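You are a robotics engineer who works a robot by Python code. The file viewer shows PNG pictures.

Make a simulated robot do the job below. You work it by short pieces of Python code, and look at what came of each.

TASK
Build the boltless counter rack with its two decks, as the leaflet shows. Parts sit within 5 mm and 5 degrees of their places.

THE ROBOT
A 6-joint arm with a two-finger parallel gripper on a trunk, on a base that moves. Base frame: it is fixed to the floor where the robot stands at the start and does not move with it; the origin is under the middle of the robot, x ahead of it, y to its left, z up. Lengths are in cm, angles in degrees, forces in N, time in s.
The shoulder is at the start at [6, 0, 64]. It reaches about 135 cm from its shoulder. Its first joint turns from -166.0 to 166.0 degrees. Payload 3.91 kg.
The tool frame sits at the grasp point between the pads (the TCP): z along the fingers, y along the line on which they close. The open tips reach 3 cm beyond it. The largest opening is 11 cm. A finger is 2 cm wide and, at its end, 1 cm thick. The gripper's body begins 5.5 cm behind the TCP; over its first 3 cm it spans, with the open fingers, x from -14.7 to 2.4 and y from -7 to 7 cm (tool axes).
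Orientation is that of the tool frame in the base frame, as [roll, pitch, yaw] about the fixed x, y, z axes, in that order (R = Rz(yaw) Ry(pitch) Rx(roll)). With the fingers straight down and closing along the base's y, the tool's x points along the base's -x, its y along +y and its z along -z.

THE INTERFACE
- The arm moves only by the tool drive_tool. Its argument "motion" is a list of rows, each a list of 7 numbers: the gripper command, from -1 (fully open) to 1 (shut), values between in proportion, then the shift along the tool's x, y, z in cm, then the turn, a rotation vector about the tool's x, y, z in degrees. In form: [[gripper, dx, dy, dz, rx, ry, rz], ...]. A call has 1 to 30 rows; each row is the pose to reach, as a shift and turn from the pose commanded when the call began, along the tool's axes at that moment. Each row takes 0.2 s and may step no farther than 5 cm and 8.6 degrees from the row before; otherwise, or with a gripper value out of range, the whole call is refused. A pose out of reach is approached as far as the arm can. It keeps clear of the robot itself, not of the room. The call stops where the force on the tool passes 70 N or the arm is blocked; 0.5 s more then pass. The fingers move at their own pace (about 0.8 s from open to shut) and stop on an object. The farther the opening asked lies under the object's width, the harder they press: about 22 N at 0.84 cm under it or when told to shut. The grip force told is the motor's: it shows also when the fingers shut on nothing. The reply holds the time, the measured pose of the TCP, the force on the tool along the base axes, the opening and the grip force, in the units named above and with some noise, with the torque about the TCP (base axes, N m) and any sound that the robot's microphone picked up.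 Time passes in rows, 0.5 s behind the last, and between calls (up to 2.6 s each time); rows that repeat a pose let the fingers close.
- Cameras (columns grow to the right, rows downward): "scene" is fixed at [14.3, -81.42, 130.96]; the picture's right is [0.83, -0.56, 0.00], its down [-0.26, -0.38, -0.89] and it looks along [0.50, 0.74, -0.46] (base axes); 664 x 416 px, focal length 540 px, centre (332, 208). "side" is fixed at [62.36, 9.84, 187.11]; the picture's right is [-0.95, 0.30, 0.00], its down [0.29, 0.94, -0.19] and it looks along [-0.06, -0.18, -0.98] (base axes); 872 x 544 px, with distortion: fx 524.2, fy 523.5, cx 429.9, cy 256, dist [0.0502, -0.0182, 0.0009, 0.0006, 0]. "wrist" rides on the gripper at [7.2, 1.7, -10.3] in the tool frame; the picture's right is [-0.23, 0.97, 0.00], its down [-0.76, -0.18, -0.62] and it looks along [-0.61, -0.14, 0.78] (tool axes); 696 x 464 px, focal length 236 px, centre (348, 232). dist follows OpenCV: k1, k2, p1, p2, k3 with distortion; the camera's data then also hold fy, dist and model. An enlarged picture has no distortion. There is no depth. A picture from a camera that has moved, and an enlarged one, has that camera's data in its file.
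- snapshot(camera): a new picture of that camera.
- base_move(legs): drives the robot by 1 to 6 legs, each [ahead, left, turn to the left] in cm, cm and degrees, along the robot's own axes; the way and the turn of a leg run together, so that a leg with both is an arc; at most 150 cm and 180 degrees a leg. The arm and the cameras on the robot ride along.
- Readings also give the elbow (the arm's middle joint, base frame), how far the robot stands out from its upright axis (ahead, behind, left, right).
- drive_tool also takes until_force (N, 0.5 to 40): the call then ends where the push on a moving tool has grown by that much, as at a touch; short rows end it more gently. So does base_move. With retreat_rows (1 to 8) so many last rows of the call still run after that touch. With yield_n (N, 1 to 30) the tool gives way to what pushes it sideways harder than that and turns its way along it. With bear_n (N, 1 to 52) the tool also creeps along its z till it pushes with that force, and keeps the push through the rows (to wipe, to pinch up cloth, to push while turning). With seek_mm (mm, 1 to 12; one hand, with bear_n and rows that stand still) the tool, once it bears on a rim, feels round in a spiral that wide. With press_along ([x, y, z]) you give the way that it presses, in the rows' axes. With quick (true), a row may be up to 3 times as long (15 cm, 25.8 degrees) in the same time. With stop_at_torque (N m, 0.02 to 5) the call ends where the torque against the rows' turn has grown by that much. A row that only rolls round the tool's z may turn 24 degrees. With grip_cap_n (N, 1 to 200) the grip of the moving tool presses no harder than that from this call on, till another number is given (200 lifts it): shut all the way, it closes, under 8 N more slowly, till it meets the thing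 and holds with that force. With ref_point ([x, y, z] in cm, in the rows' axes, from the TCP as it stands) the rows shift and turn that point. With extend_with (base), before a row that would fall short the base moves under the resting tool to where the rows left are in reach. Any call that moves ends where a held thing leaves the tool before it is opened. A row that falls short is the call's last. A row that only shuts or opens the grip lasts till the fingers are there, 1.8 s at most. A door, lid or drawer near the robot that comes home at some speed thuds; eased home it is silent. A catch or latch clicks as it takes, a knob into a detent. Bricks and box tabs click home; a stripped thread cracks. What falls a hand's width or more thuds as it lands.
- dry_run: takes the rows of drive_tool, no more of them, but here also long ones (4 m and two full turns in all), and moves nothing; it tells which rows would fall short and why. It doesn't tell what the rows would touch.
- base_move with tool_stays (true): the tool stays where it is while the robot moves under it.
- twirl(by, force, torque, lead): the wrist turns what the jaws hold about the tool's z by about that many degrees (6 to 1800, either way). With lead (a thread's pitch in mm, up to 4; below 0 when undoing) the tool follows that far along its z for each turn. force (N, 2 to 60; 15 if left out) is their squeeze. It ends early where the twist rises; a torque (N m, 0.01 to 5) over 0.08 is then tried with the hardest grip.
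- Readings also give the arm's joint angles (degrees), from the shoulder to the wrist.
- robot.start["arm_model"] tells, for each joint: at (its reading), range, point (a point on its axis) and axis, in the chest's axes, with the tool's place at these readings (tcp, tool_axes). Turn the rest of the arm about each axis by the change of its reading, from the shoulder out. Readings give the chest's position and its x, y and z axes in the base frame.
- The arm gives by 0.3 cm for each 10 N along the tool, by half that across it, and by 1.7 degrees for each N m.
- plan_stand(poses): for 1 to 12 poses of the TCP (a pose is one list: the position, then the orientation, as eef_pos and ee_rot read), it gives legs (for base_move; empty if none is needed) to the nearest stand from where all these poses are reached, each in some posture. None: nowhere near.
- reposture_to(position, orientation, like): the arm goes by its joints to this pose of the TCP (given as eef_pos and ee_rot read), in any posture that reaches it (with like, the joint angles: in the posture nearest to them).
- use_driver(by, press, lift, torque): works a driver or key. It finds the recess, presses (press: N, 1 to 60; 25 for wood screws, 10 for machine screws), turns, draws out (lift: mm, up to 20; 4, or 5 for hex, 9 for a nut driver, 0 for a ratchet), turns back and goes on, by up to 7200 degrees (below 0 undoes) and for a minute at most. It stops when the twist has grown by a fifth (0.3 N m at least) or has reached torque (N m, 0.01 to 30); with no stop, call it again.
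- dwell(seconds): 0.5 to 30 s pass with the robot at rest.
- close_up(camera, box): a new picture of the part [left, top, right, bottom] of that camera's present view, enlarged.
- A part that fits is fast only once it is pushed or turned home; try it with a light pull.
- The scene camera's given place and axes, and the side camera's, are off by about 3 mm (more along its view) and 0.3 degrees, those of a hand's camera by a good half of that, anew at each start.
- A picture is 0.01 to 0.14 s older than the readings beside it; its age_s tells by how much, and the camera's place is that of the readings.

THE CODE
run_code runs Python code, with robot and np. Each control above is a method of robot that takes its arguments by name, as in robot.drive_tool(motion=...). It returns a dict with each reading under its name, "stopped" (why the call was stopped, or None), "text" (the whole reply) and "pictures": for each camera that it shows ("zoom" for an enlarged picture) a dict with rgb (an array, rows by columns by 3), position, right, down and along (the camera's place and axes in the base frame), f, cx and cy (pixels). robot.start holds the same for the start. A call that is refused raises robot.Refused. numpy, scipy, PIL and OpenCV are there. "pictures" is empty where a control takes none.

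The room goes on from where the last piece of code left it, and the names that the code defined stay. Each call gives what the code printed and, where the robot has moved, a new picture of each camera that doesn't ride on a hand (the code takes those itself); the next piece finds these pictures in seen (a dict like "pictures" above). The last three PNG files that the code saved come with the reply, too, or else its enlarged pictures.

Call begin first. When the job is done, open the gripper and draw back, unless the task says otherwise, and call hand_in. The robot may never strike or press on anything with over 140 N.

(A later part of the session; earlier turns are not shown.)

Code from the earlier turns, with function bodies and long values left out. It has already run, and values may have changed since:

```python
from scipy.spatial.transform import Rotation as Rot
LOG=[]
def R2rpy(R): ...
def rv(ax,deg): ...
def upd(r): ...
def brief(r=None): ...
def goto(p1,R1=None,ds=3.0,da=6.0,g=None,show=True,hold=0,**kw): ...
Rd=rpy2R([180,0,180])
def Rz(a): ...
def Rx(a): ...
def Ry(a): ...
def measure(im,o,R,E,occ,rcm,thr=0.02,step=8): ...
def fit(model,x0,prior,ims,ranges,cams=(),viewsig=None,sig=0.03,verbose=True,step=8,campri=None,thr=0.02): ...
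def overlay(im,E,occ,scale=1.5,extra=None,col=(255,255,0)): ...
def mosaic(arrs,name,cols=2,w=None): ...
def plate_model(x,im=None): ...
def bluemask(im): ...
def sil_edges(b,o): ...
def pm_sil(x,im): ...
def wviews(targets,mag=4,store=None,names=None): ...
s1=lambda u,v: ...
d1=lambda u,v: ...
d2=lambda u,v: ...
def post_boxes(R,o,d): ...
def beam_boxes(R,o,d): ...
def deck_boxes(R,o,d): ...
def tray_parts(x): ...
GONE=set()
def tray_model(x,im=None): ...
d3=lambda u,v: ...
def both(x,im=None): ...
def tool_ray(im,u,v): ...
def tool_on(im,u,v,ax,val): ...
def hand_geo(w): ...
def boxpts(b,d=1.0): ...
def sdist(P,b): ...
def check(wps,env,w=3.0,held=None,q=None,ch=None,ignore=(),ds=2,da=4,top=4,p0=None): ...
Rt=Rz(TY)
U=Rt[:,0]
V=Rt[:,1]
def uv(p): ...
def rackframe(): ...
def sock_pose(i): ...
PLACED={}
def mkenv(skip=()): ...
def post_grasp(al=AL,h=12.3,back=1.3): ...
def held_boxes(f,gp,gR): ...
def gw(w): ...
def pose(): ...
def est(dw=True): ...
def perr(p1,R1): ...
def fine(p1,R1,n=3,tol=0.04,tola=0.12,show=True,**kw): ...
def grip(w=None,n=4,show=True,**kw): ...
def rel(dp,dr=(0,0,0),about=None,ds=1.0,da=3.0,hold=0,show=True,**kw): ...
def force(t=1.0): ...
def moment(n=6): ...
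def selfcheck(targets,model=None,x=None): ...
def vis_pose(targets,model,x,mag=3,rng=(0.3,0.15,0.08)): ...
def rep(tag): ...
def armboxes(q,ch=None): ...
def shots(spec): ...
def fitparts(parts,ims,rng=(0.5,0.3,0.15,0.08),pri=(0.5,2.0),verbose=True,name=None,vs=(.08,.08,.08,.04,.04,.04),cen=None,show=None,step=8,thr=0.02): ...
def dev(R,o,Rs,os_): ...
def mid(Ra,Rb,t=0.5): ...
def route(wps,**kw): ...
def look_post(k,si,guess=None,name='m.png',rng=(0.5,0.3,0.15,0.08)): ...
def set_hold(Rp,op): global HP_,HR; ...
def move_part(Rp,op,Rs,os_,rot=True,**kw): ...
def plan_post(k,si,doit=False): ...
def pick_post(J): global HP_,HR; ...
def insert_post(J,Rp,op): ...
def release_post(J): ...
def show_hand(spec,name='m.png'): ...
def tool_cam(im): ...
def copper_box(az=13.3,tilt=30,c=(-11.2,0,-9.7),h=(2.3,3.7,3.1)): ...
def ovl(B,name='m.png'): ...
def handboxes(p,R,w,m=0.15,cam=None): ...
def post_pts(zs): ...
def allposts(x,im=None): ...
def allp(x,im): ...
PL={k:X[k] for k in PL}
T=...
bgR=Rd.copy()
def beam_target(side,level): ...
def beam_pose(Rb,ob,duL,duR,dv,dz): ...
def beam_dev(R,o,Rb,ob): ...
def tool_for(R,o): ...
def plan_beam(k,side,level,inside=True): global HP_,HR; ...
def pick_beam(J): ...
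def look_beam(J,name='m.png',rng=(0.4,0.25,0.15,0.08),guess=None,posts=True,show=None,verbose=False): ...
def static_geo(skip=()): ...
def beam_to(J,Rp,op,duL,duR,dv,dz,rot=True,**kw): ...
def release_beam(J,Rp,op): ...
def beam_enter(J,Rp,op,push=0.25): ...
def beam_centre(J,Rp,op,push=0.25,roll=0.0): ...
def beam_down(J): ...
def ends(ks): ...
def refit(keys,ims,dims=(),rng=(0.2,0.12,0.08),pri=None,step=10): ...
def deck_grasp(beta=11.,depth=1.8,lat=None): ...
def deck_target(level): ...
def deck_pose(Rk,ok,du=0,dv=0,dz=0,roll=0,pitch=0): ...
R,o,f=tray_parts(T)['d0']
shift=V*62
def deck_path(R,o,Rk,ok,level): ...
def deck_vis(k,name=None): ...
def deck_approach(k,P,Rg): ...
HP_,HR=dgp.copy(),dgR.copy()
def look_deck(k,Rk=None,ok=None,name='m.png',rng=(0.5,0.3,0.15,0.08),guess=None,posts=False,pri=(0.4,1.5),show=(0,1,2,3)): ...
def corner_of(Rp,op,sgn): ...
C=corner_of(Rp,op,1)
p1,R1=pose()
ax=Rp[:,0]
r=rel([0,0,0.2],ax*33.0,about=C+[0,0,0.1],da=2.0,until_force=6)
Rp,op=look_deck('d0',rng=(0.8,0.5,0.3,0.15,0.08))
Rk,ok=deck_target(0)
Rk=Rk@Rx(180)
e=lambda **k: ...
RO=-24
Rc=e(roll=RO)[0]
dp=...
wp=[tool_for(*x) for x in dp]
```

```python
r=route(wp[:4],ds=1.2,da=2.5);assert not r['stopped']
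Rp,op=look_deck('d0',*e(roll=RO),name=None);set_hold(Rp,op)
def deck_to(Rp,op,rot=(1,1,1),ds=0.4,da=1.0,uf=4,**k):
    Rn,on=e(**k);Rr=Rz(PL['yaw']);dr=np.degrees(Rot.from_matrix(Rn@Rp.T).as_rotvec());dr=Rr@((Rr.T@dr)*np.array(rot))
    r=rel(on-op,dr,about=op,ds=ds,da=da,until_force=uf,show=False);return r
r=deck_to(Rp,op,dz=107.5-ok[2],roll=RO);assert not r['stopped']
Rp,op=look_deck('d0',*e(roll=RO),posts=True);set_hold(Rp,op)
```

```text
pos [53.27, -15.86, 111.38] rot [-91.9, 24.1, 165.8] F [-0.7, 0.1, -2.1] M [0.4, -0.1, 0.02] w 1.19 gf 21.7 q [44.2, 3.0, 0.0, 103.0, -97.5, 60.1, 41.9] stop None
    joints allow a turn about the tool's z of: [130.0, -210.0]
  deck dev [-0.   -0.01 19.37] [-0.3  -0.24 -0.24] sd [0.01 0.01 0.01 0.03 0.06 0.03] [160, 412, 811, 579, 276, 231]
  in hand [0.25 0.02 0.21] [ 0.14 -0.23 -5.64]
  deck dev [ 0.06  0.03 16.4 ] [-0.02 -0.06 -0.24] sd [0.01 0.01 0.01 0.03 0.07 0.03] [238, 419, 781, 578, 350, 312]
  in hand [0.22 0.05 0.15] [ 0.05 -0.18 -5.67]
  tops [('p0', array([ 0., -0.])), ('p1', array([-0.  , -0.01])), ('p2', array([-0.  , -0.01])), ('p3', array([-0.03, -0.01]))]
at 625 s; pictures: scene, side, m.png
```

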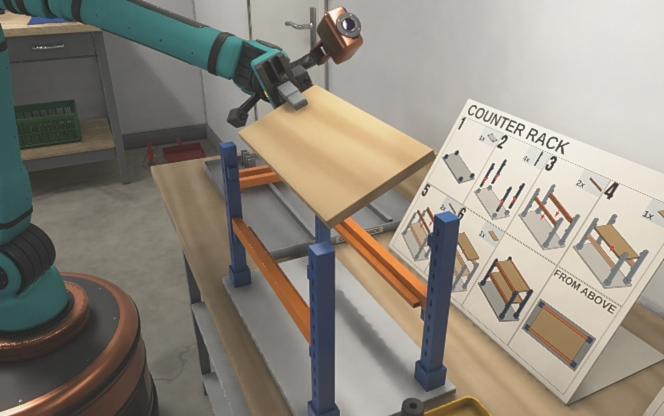

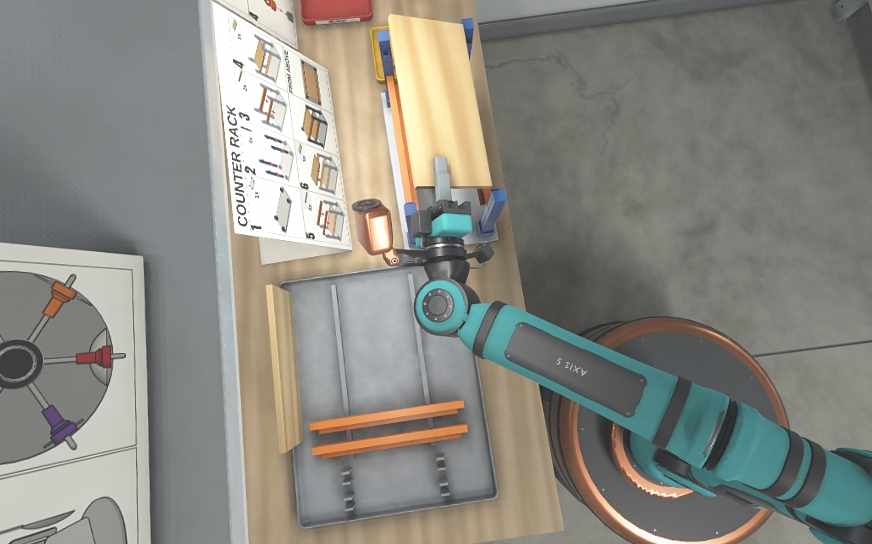

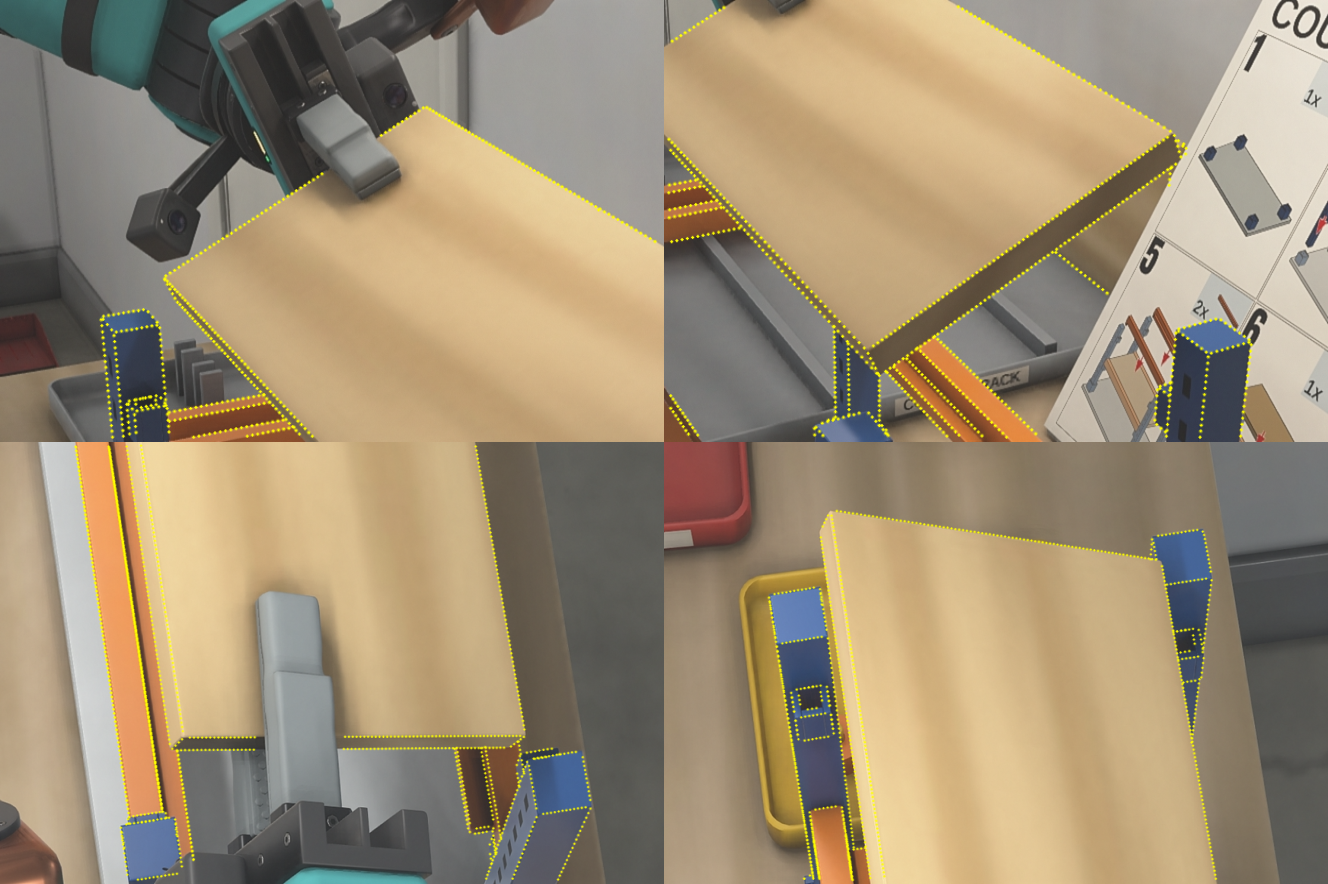

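```python
for zc in (104.2,99.0,95.3):
    r=deck_to(Rp,op,rot=(0,0,1),dz=zc-ok[2],roll=RO)
    Rp,op=look_deck('d0',*e(roll=RO),posts=True,name=None,rng=(0.3,0.15,0.08));set_hold(Rp,op)
    assert not r['stopped']
r=deck_to(Rp,op,dz=3.9,roll=-5,da=1.2);assert not r['stopped']
Rp,op=look_deck('d0',*e(roll=-5),posts=True,rng=(0.3,0.15,0.08));set_hold(Rp,op)
```

```text
deck dev [ 0.02  0.09 12.95] [0.2  0.14 0.25] sd [0.01 0.01 0.01 0.03 0.07 0.03] [297, 474, 782, 632, 428, 311]
  in hand [ 0.23 -0.01  0.07] [ 0.04 -0.2  -5.72]
  tops [('p0', array([-0.  ,  0.01])), ('p1', array([ 0.  , -0.01])), ('p2', array([ 0.  , -0.01])), ('p3', array([-0.02, -0.01]))]
  deck dev [ 0.09 -0.15  7.83] [0.26 0.23 0.28] sd [0.01 0.01 0.01 0.03 0.07 0.03] [445, 579, 750, 759, 623, 407]
  in hand [0.2  0.03 0.18] [-0.05 -0.15 -5.6 ]
  tops [('p0', array([-0.,  0.])), ('p1', array([ 0.01, -0.  ])), ('p2', array([ 0.01, -0.01])), ('p3', array([-0.01, -0.01]))]
  deck dev [-0.01  0.07  4.07] [ 0.2  -0.11 -0.16] sd [0.01 0.01 0.01 0.03 0.08 0.03] [563, 627, 814, 846, 688, 522]
  in hand [ 0.12 -0.03  0.  ] [ 0.01 -0.18 -5.58]
  tops [('p0', array([0., 0.])), ('p1', array([ 0.01, -0.01])), ('p2', array([ 0.  , -0.01])), ('p3', array([-0., -0.]))]
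  deck dev [ 0.02 -0.01  4.  ] [-0.1   0.19 -0.01] sd [0.01 0.01 0.01 0.03 0.07 0.04] [521, 622, 763, 761, 601, 496]
  in hand [0.23 0.08 0.05] [ 0.17 -0.2  -5.54]
  tops [('p0', array([ 0., -0.])), ('p1', array([ 0.01, -0.  ])), ('p2', array([ 0.01, -0.01])), ('p3', array([-0.  , -0.02]))]
at 641 s; pictures: scene, side, m.png
```

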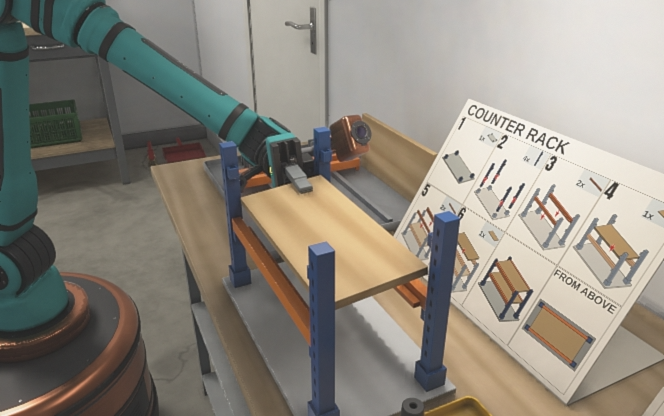

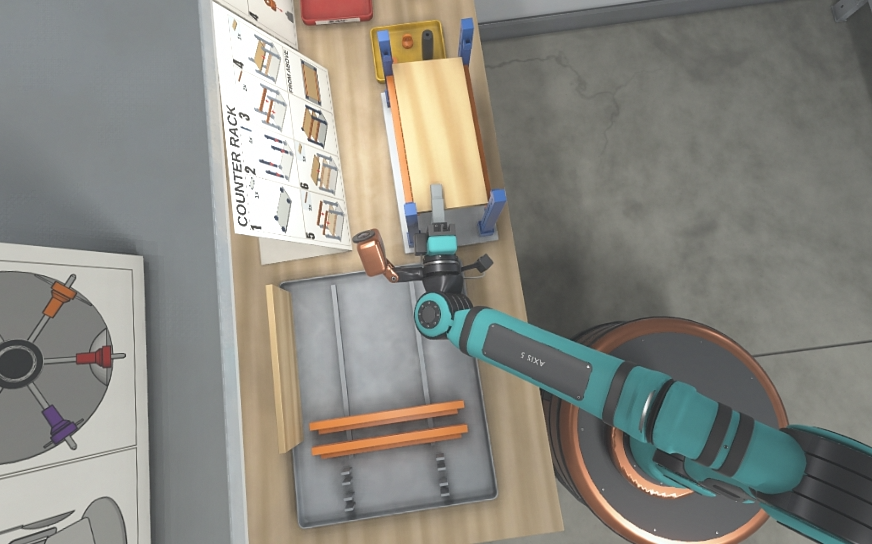

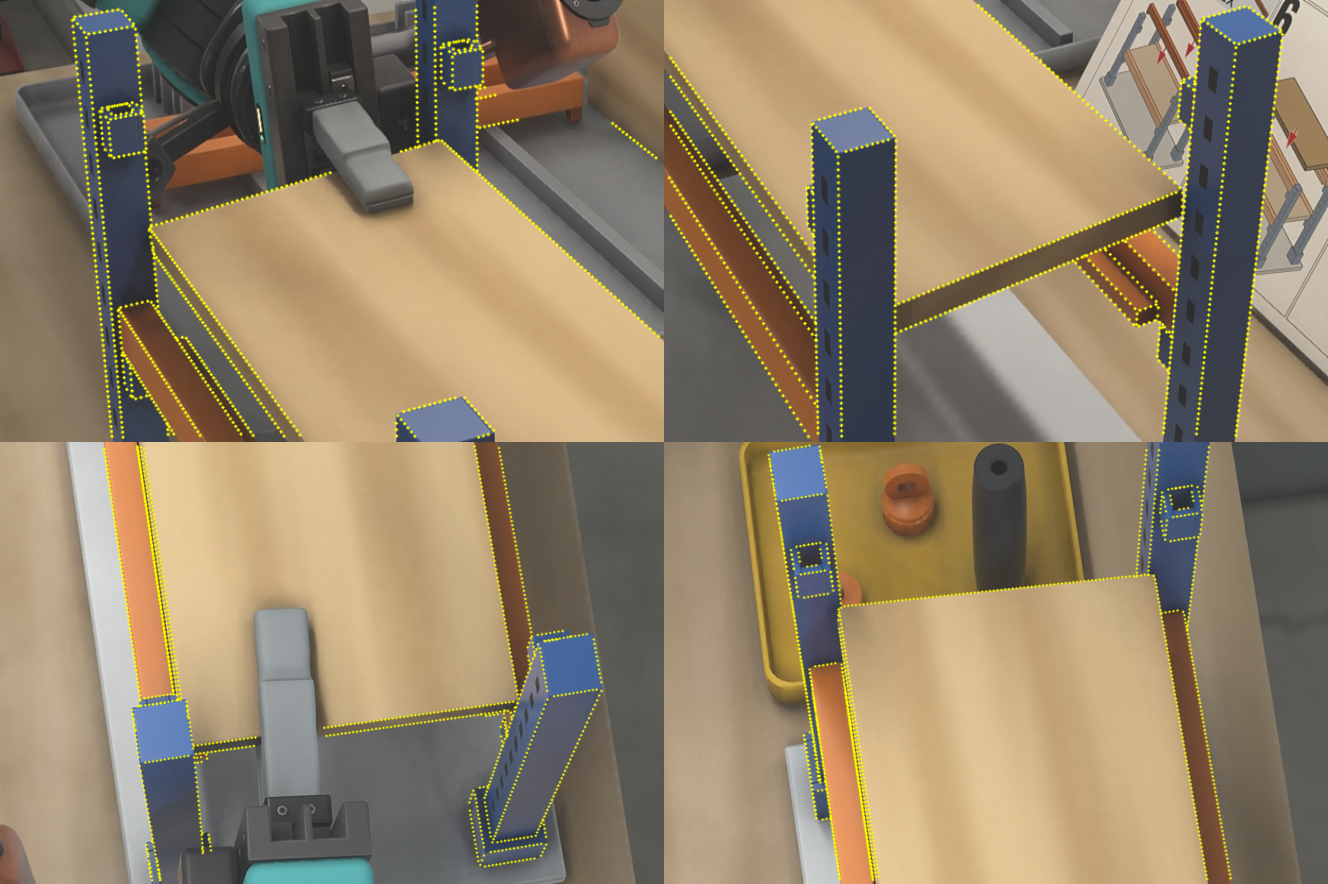

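```python
def deck_in(k,Rp,op):
    r=deck_to(Rp,op,rot=(0,0,0),du=0.15,dz=1.0,roll=-5,ds=0.25,uf=3)
    Rp,op=look_deck(k,*e(roll=-5),posts=True,name=None,rng=(0.3,0.15,0.08));set_hold(Rp,op);print(force())
    assert not r['stopped']
    r=deck_to(Rp,op,rot=(1,0,1),du=-0.02,dz=1.0,roll=-5,ds=0.1,uf=3)
    Rp,op=look_deck(k,*e(roll=-5),posts=True,name=None,rng=(0.3,0.15,0.08));set_hold(Rp,op);print(force())
    r=deck_to(Rp,op,rot=(0,1,0),du=-0.02,dz=0.42,roll=0,ds=0.1,da=0.5,uf=3)
    Rp,op=look_deck(k,*e(),posts=True,rng=(0.3,0.15,0.08));set_hold(Rp,op);print(moment(2))
    return Rp,op
Rp,op=deck_in('d0',Rp,op)
```

```text
deck dev [0.08 0.01 1.02] [-0.14  0.31  0.01] sd [0.01 0.01 0.01 0.03 0.08 0.04] [545, 593, 789, 822, 492, 439]
  in hand [0.18 0.11 0.16] [ 0.08 -0.2  -5.58]
  tops [('p0', array([-0.,  0.])), ('p1', array([0.01, 0.02])), ('p2', array([ 0.  , -0.01])), ('p3', array([ 0.01, -0.01]))]
[ 0.25 -0.13 -2.9 ]
  deck dev [ 0.02 -0.    1.  ] [-0.08  0.31 -0.05] sd [0.01 0.01 0.01 0.03 0.07 0.04] [538, 593, 791, 822, 505, 451]
  in hand [0.16 0.08 0.11] [-0.02 -0.16 -5.62]
  tops [('p0', array([0.  , 0.01])), ('p1', array([0.01, 0.02])), ('p2', array([ 0.01, -0.  ])), ('p3', array([-0.  , -0.01]))]
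[ 0.03 -0.01 -3.24]
  deck dev [ 0.02 -0.02  0.47] [ 0.01 -0.13  0.1 ] sd [0.01 0.01 0.01 0.03 0.07 0.04] [555, 592, 793, 856, 533, 616]
  in hand [0.23 0.1  0.09] [ 0.04 -0.18 -5.6 ]
  tops [('p0', array([0.  , 0.01])), ('p1', array([0.01, 0.02])), ('p2', array([ 0.01, -0.  ])), ('p3', array([-0.  , -0.02]))]
(array([-0.02,  0.07, -2.96]), array([ 0.36, -0.15, -0.01]))
at 653 s; pictures: scene, side, m.png
```

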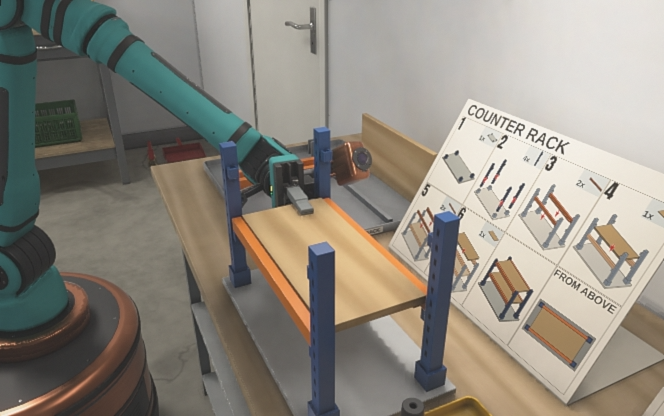

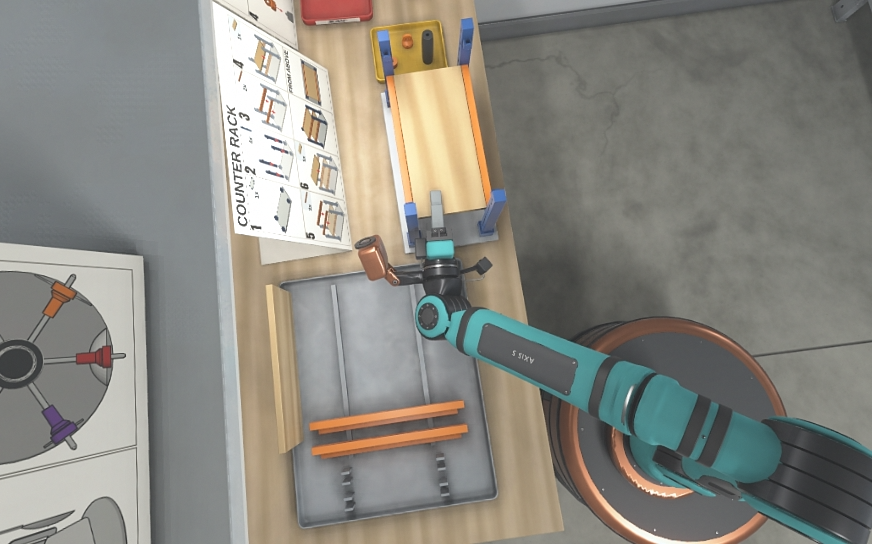

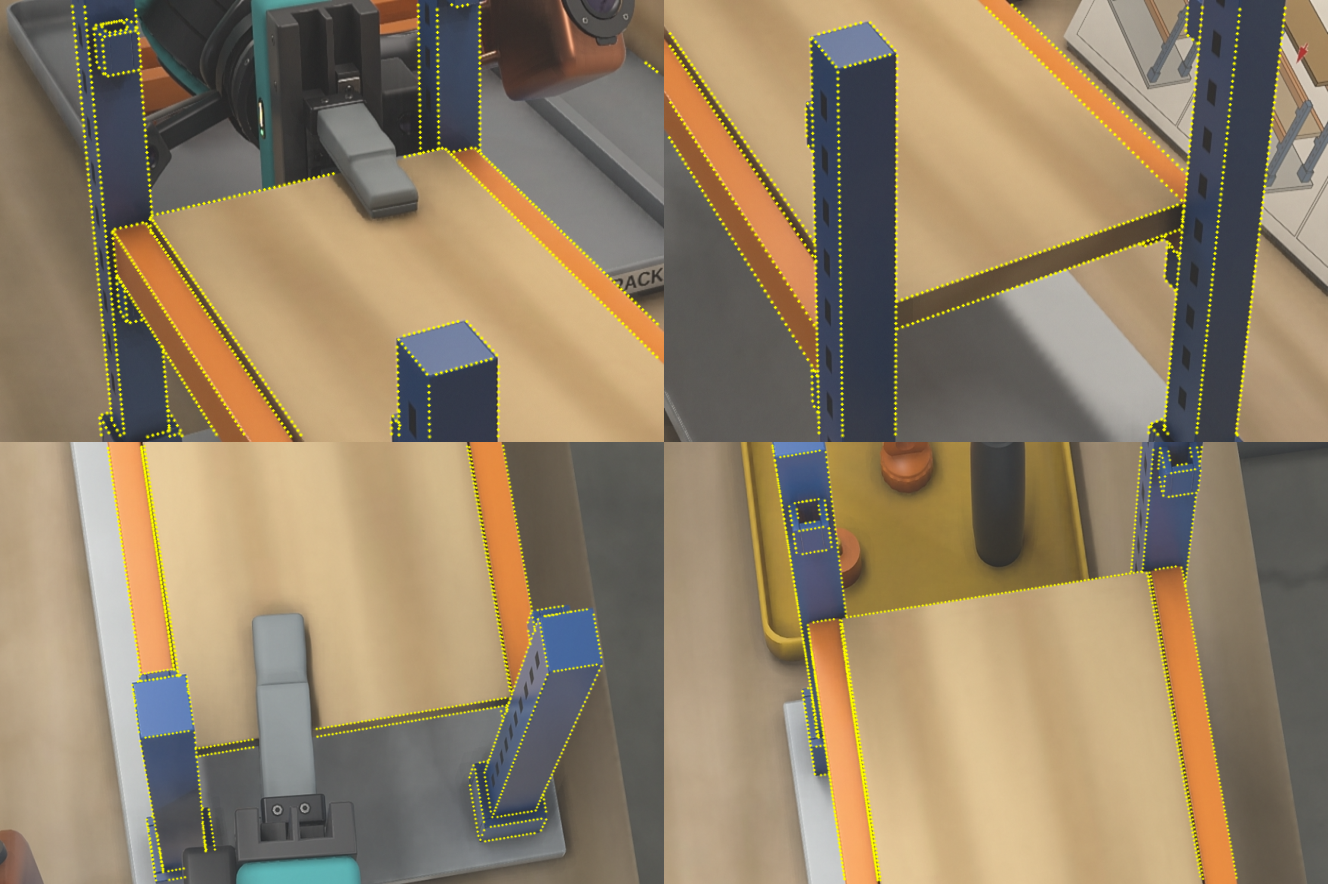

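```python
def deck_down(k,Rp,op):
    dz=dev(Rp,op,*e())[0][2]
    r=rel([0,0,-dz-0.12],ds=0.08,until_force=4,show=False);print(moment(2))
    Rp,op=look_deck(k,*e(),name=None,rng=(0.3,0.15,0.08));set_hold(Rp,op)
    assert abs(dev(Rp,op,*e())[0][2])<0.2
    grip(1.8,3,show=False);grip(3.0,3);print(force())
    p,R=est()
    r=rel(-R[:,2]*7.5,ds=0.4,until_force=3,show=False);assert not r['stopped']
    Rp,op=look_deck(k,*e(),guess=(Rp,op),posts=True,rng=(0.3,0.15,0.08))
    PLACED[k]=(Rp,op,deck_boxes)
deck_down('d0',Rp,op)
```

```text
pos [53.32, -15.72, 91.05] rot [-89.8, 0.1, 166.4] F [0.7, -0.6, 0.1] M [0.39, -0.05, 0.0] w 1.19 gf 21.9 q [44.1, 11.0, 0.0, 117.0, -110.1, 66.5, 42.4] stop stopped in row 8: the force on the tool changed by as much as was asked; the commanded pose now lies on the row's line, as far along as the tool got
    joints allow a turn about the tool's z of: [130.0, -210.0] | stopped in row 8: the force on the tool changed by as much as was asked; the commanded pose now lies on the row's line, as far along as the tool got
(array([0.45, 0.33, 0.33]), array([ 0.39, -0.03,  0.01]))
  deck dev [ 0.   -0.    0.04] [ 0.02 -0.04  0.09] sd [0.01 0.01 0.01 0.03 0.09 0.04] [612, 624, 792, 850, 483, 525]
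  in hand [0.26 0.11 0.19] [ 0.12 -0.2  -5.52]
pos [53.32, -15.7, 91.06] rot [-89.8, 0.4, 166.4] F [0.9, -0.3, -0.1] M [0.01, 0.0, 0.0] w 2.98 gf 0.0 q [44.1, 11.0, 0.0, 117.0, -110.1, 66.6, 42.8] stop None
    mean force: [-0.13, -0.02, -0.08] | joints allow a turn about the tool's z of: [130.0, -210.0]
[-0.1  -0.13 -0.04]
  deck dev [0.01 0.   0.04] [-0.01  0.06  0.06] sd [0.01 0.01 0.01 0.03 0.08 0.04] [642, 620, 834, 840, 649, 575]
  in hand [ 7.62  0.79 -0.  ] [-0.37 -0.35 -5.58]
  tops [('p0', array([-0.01, -0.01])), ('p1', array([0.  , 0.01])), ('p2', array([ 0.01, -0.01])), ('p3', array([-0.  , -0.01]))]
at 666 s; pictures: scene, side, m.png
```

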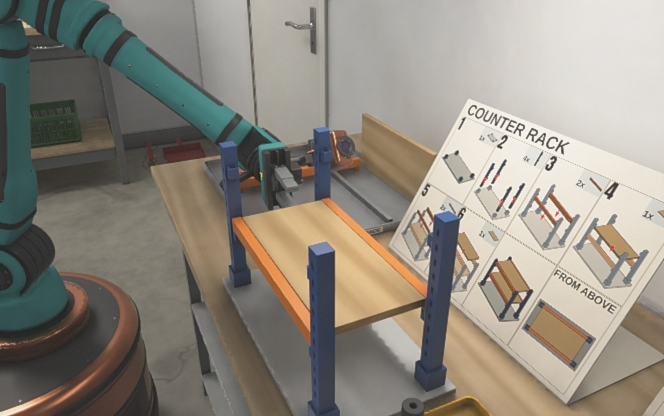

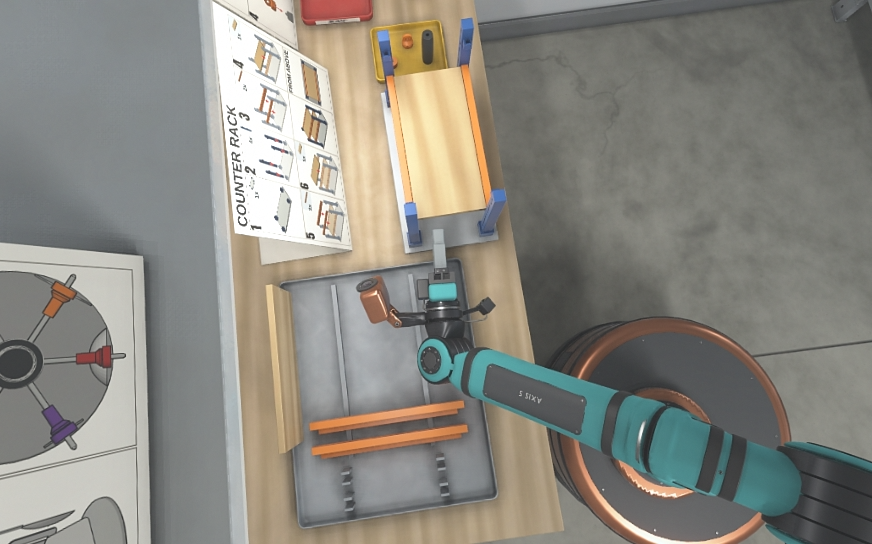

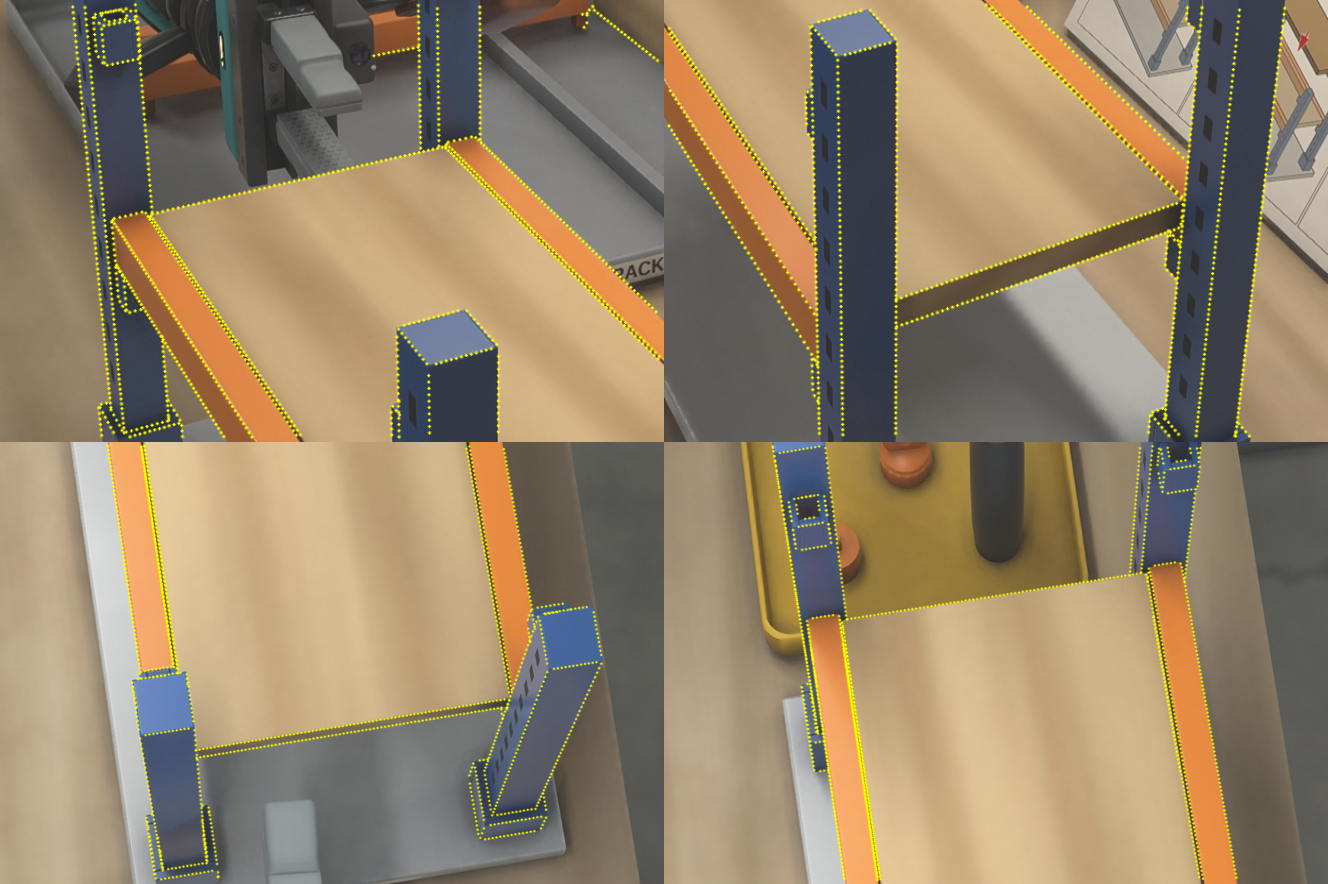

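```python
p,R=pose()
wps=[(p+V*10+[0,0,4],R),(np.array([62,22,106.]),mid(R,Rt@Rd,0.5)),(np.array([66,45,112.]),Rt@Rd)]
check(wps,mkenv(),w=3,top=3);
```

```text
[56.7  1.1 95.2] q [ 28   3 123 -99  78  37] mg 24 st 1.6 [(3.33, 'p0.0', 'tip1'), (4.39, 'b2.0', 'arm51'), (4.49, 'd0.0', 'tip1')]
  [ 62.  22. 106.] q [ 12  -7 105 -46  85   5] mg 25 st 4.4 [(7.77, 'b3.0', 'arm51'), (7.86, 'b2.0', 'arm51'), (7.88, 'combs', 'arm51')]
  [ 66.  45. 112.] q [ 2 -6 91  0 95  7] mg 20 st 3.6 [(20.05, 'combs', 'tip1'), (20.74, 'b3.0', 'tip1'), (20.92, 'b2.0', 'tip1')]
at 666 s; pictures: none, as the robot has not moved
```

```python
r=route(wps,ds=2,da=5);assert not r['stopped']
goto([68,52,116],Rt@Rd,show=False)
r=upd(robot.base_move(legs=[[float(-shift[0]),float(-shift[1]),0]]));brief(r);print(r['robot x, y, heading']);assert not r['stopped']
est()
OFF=1.0;bgp=np.array([-OFF,0,2.9-1.08])
def plan_upper(k,side):
    global HP_,HR
    R,o,f=tray_parts(T)[k];P=o+R@bgp;Rg=R@bgR;Rb,ob=beam_target(side,1);ob=ob+[0,0,0.05];HP_,HR=bgp.copy(),bgR.copy();p,Rn=pose()
    a=[(np.r_[p[:2],113],Rn),(np.r_[P[:2],110],Rg),(P+[0,0,3.5],Rg)]
    p1,R1=tool_for(Rb,ob)
    b=[(np.r_[P[:2],112],Rg),(np.r_[0.6*P[:2]+0.4*p1[:2]+[-5,0],112.5],mid(Rg,R1,0.7)),(np.r_[p1[:2],112],R1),(np.r_[p1[:2],109.6],R1)]
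    env=mkenv(skip=(k,));q,p0=check(a+[(P,Rg)],env,w=2.7,top=3)
    check(b+[(p1,R1)],env,w=1.4,held=held_boxes(beam_boxes,bgp,bgR),q=q,p0=p0,top=3)
    return dict(k=k,side=side,level=1,a=a,b=b,P=P,Rg=Rg,Rb=Rb,ob=ob)
J=plan_upper('b2',1)
```

```text
pos [65.92, 45.07, 111.9] rot [-179.6, 0.2, 171.1] F [-0.4, -0.2, 0.0] M [-0.02, 0.01, 0.01] w 2.98 gf 0.1 q [2.2, -6.4, 0.0, 91.5, -0.4, 94.6, 6.6] stop None
    joints allow a turn about the tool's z of: [160.0, -170.0]
pos [58.36, -9.32, 116.12] rot [179.5, 0.0, 170.5] F [0.9, 0.2, -0.7] M [0.02, 0.03, 0.02] w 2.98 gf 0.1 q [-4.8, -3.3, 0.0, 84.0, 0.5, 99.0, 14.1] stop None
[-2.35, -13.99, -0.1]
  [ 58.3  -9.4 113. ] q [-5 -4 88  0 96 14] mg 18 st 2.0 [(6.79, 'p0.0', 'tip-1'), (10.19, 'p0.1', 'tip-1'), (13.79, 'p2.0', 'tip-1')]
  [ 72.9  18.4 110. ] q [-25  18  64   0  97  34] mg 18 st 2.2 [(7.13, 'p0.0', 'tip-1'), (10.72, 'p0.1', 'tip-1'), (14.41, 'p2.0', 'arm20')]
  [72.9 18.4 87.2] q [-25  18  89   0  73  34] mg 20 st 2.6 [(2.82, 'b3.0', 'tip1'), (3.14, 'd1.0', 'copper'), (4.12, 'combs', 'tip1')]
  [72.9 18.4 83.7] q [-25  19  91   0  70  34] mg 43 st 1.7 [(1.45, 'b3.0', 'tip1'), (2.21, 'trayfloor', 'tip-1'), (2.41, 'table', 'tip-1')]
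  [ 72.9  18.4 112. ] q [-25  19  62   0 100  34] mg 15 st 2.8 [(2.06, 'd1.0', 'held'), (2.1, 'b3.0', 'held'), (2.17, 'trayfloor', 'held')]
  [ 61.3  -1.2 112.5] q [-13   0  84   0  95 -42] mg 16 st 5.0 [(5.87, 'p0.0', 'held'), (8.7, 'p0.1', 'held'), (8.94, 'p2.0', 'held')]
  [ 56.2 -30.7 112. ] q [ 17  -4  89   0  95 -99] mg 20 st 3.9 [(3.81, 'p0.0', 'held'), (3.82, 'p1.0', 'held'), (6.83, 'p0.1', 'held')]
  [ 56.2 -30.7 109.6] q [ 17  -4  92   0  92 -99] mg 22 st 1.4 [(1.41, 'p0.0', 'held'), (1.42, 'p1.0', 'held'), (4.43, 'p0.1', 'held')]
  [ 56.2 -30.7 104.2] q [ 17  -4  98   0  86 -99] mg 25 st 2.1 [(-0.45, 'p0.1', 'held'), (-0.45, 'p1.1', 'held'), (0.04, 'p0.0', 'held')]
at 680 s; pictures: scene, side
```

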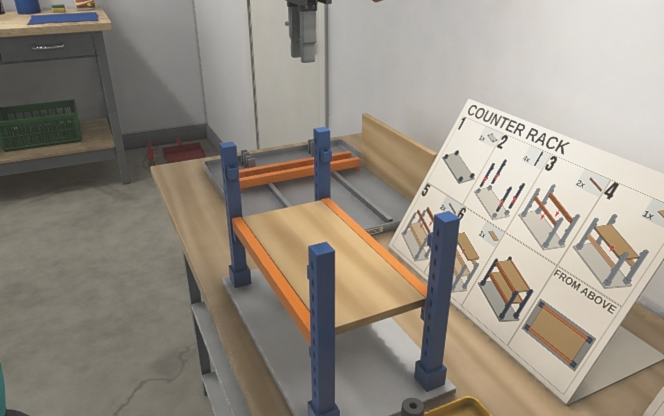

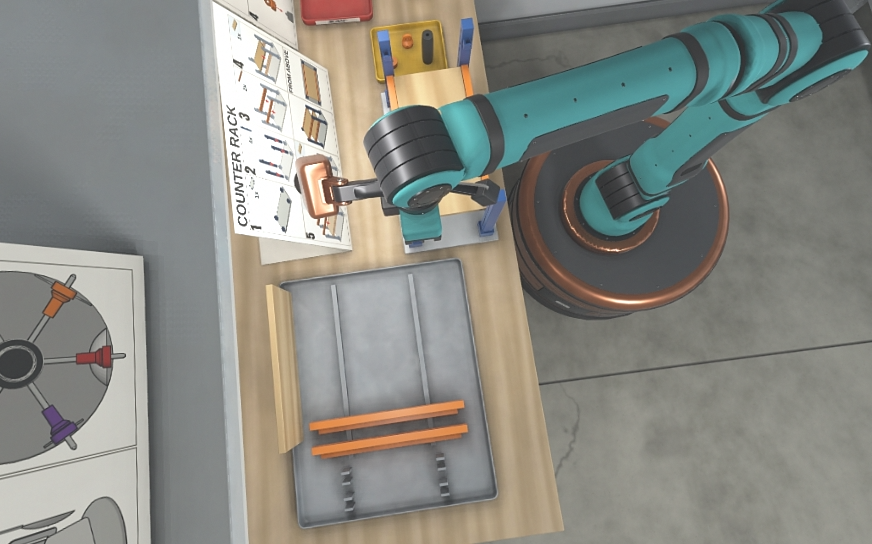

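```python
pick_beam(J);est()
r=route(J['b'],ds=2,da=5);assert not r['stopped']
Rp,op=look_beam(J);set_hold(Rp,op);print(HP_-bgp,np.degrees(Rot.from_matrix(HR@bgR.T).as_rotvec()))
```

```text
pos [72.98, 18.17, 87.16] rot [-179.9, 0.3, 171.1] F [0.1, 0.4, 1.3] M [0.0, 0.0, -0.02] w 2.73 gf 0.1 q [-25.1, 17.3, 0.0, 89.3, -0.2, 73.0, 33.9] stop None
    joints allow a turn about the tool's z of: [130.0, -200.0]
above [ 0.   -0.13  3.27] [-0.15 -0.26  0.37]
above [0.01 0.04 2.12] [-0.12 -0.24  0.37]
at [0.07 0.02 0.07] [-0.14 -0.17  0.32] [-0.17  0.09 -0.07]
pos [72.97, 18.4, 83.91] rot [-179.9, 0.3, 171.0] F [0.1, 0.3, 1.0] M [0.07, 0.03, -0.04] w 1.33 gf 22.2 q [-25.2, 18.2, 0.0, 91.5, -0.2, 69.9, 34.0] stop None
    mean force: [-0.47, 0.1, 1.02] | joints allow a turn about the tool's z of: [130.0, -200.0]
load (array([-0.01, -0.04, -1.68]), array([ 0.  ,  0.03, -0.02]))
pos [56.17, -30.77, 109.7] rot [180.0, -0.3, -98.2] F [0.9, -0.1, -1.7] M [0.02, -0.02, -0.01] w 1.33 gf 22.1 q [17.5, -4.0, 0.0, 91.6, -0.3, 92.3, -99.3] stop None
    joints allow a turn about the tool's z of: [270.0, -70.0]
  beam L [ 0.19 -0.11  5.22] R [ 0.25 -0.11  5.49] ang [-0.52  0.44  0.11] sd [0.01 0.02 0.01 0.04 0.28 0.04] [296, 286, 435, 0, 351, 585, 337, 129]
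    p0 pocket moved [-0.01 -0.   -0.01]
    p1 pocket moved [-0.04 -0.05 -0.  ]
[-0.06  0.03  0.19] [-0.46 -0.26 -0.09]
at 711 s; pictures: scene, side, m.png
```

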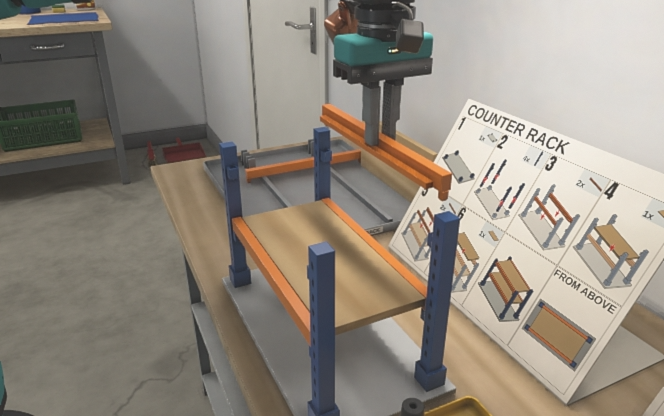

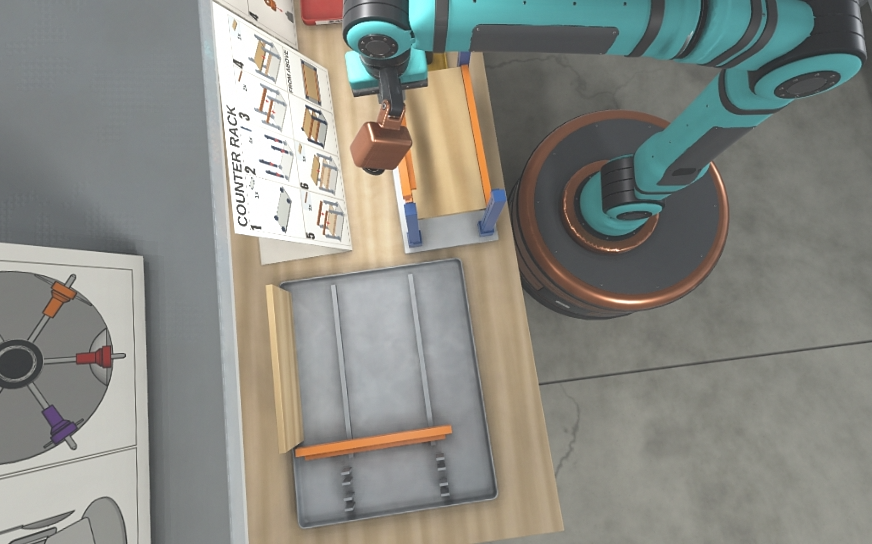

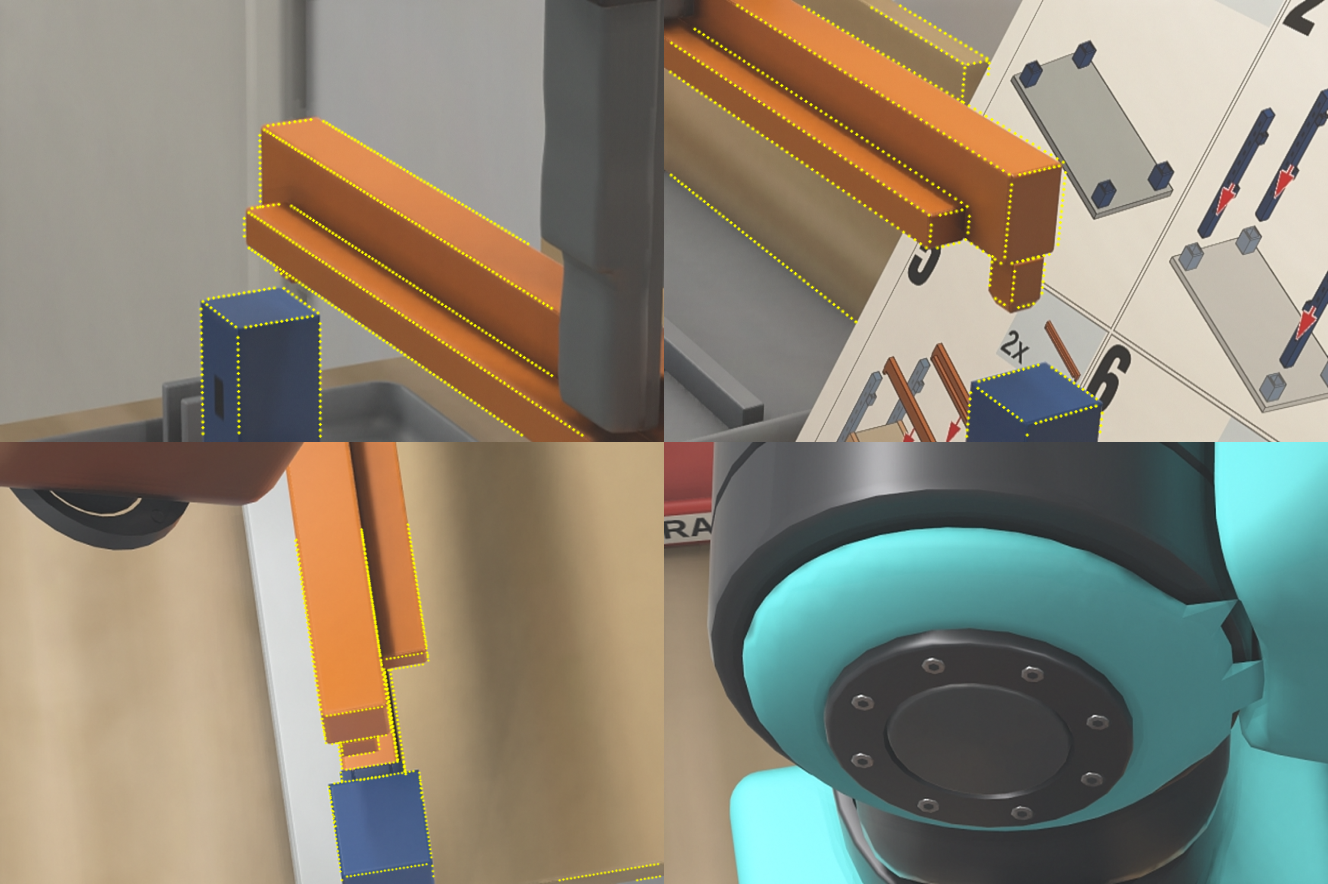

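```python
std=('clock','eef_pos','ee_rot','ft_force','moment','gripper_width','grip_force','joint angles','elbow','robot x, y, heading','stands out','chest position','chest axes','mean force')
for r in LOG:
    if r['clock']>678:
        ex=[l for l in r['text'].split('\n') if l.split(':')[0] not in std and 'joints allow' not in l]
        if ex or np.abs(r['ft_force']).max()>2.8: print(r['clock'],r['eef_pos'],r['ft_force'],ex)
print(set(l for r in LOG for l in r['text'].split('\n') if l.split(':')[0] not in std and 'joints allow' not in l and 'stopped in row' not in l))
R,o,f=tray_parts(T)['b3']
ims=shots([('side',o+U*15,7),('side',o-U*9,6),('scene',o+U*14,6),('scene',o-U*8,6)])
E,O=static_geo();mosaic([overlay(im,E,O,1) for im in ims],'m.png',2,664)
```

```text
701.3 [72.87, 18.71, 112.16] [-1.2, 0.4, -2.9] []
{'out of reach, approached as far as the arm can: row 8 (row 8: joint 5 at its end (1 is at the shoulder); short by 0.8 cm and 3.0 degrees)'}
at 711 s; pictures: scene, side, m.png
```

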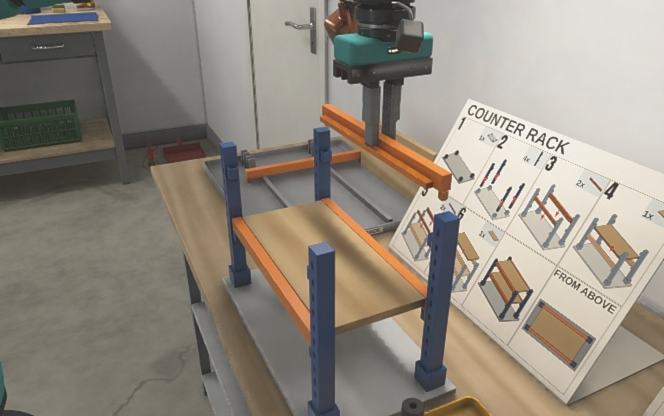

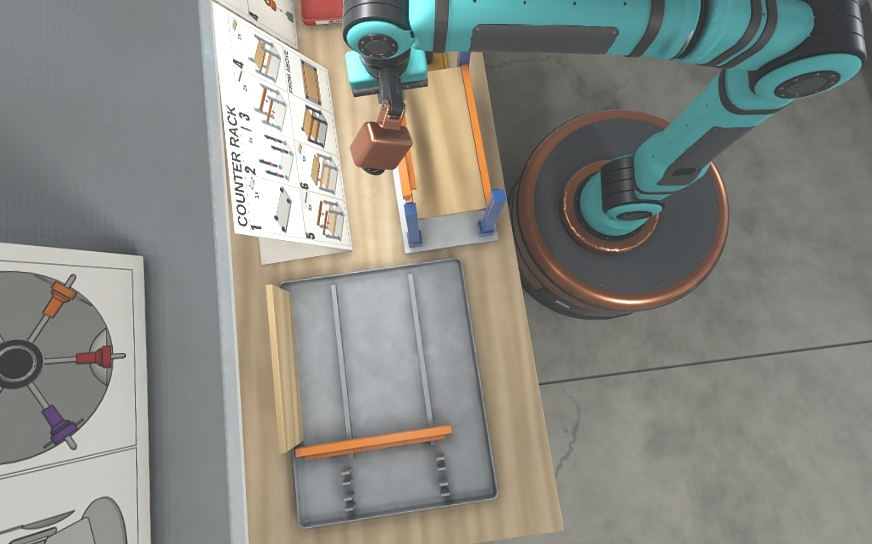

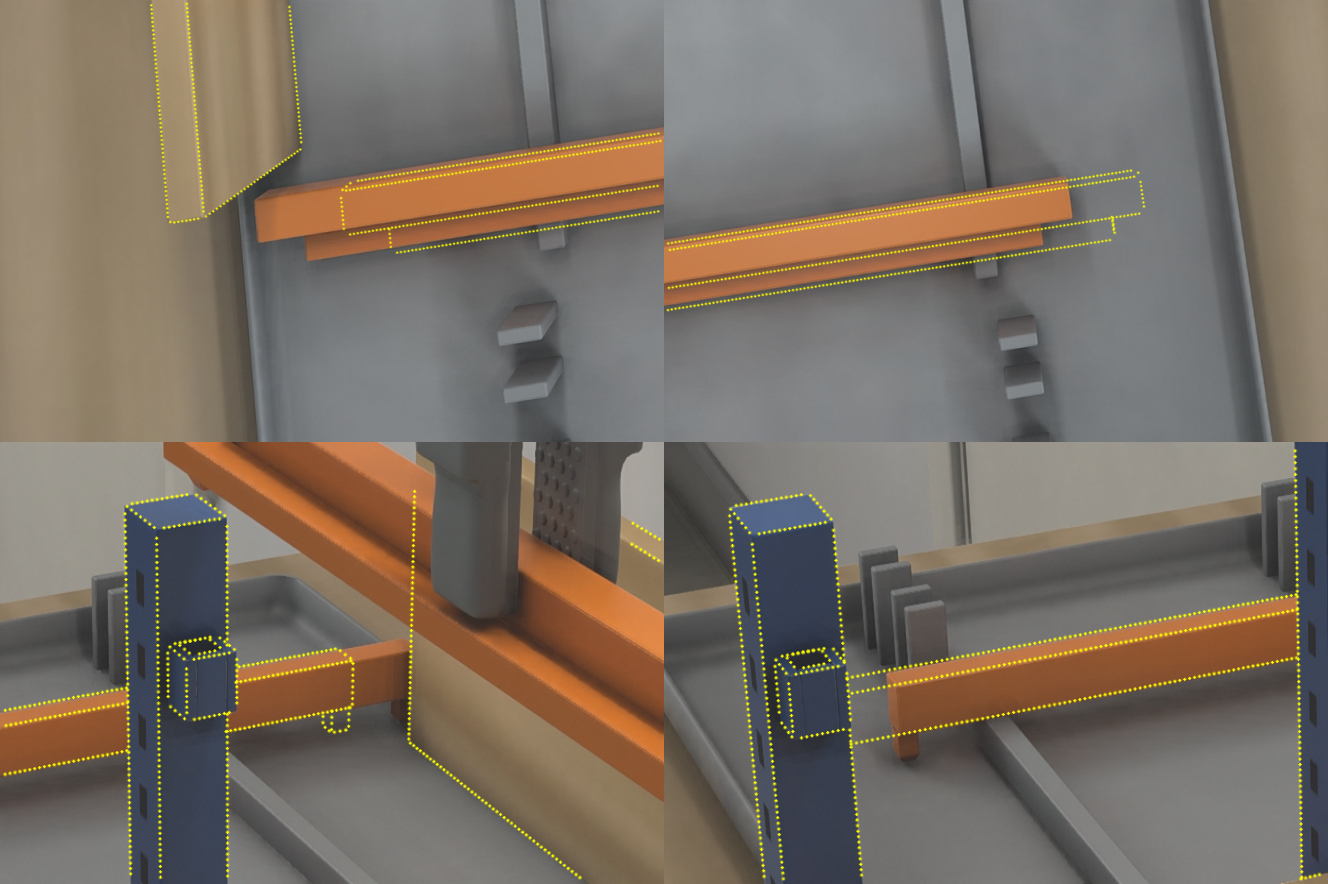

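```python
Rq,oq,_=fitparts({'b3':(R,o+U*3.0,beam_boxes)},ims,pri=(0.5,0.5,0.02,0.05,0.05,2.0))['b3'] if GONE.add('b3') is None else None
GONE.discard('b3');print(uv(oq),uv(o),R2rpy(Rq))
T['bx3'],T['by3'],T['byaw3']=oq[0],oq[1],R2rpy(Rq)[2]
r=beam_to(J,Rp,op,0,0,0,4.75,rot=[1,0,1],ds=0.2,da=0.4,until_force=3);assert not r['stopped']
Rp,op=look_beam(J);set_hold(Rp,op)
```

```text
fit med 0.011 [376, 275, 367, 411]
    b3 shift [ 0.05 -0.19  0.01  0.02 -0.02  0.05] sd [0.02 0.   0.01 0.05 0.04 0.03]
[73.12 34.13 81.9 ] [70.07 34.33 81.89] [ 0.02 -0.02 -9.09]
  beam L [-0.04  0.07  4.76] R [0.03 0.07 4.69] ang [0.14 0.68 0.13] sd [0.01 0.02 0.01 0.04 0.28 0.04] [315, 289, 383, 0, 352, 611, 351, 141]
    p0 pocket moved [-0.01 -0.02 -0.01]
    p1 pocket moved [-0.04 -0.05 -0.  ]
at 714 s; pictures: scene, side, m.png
```

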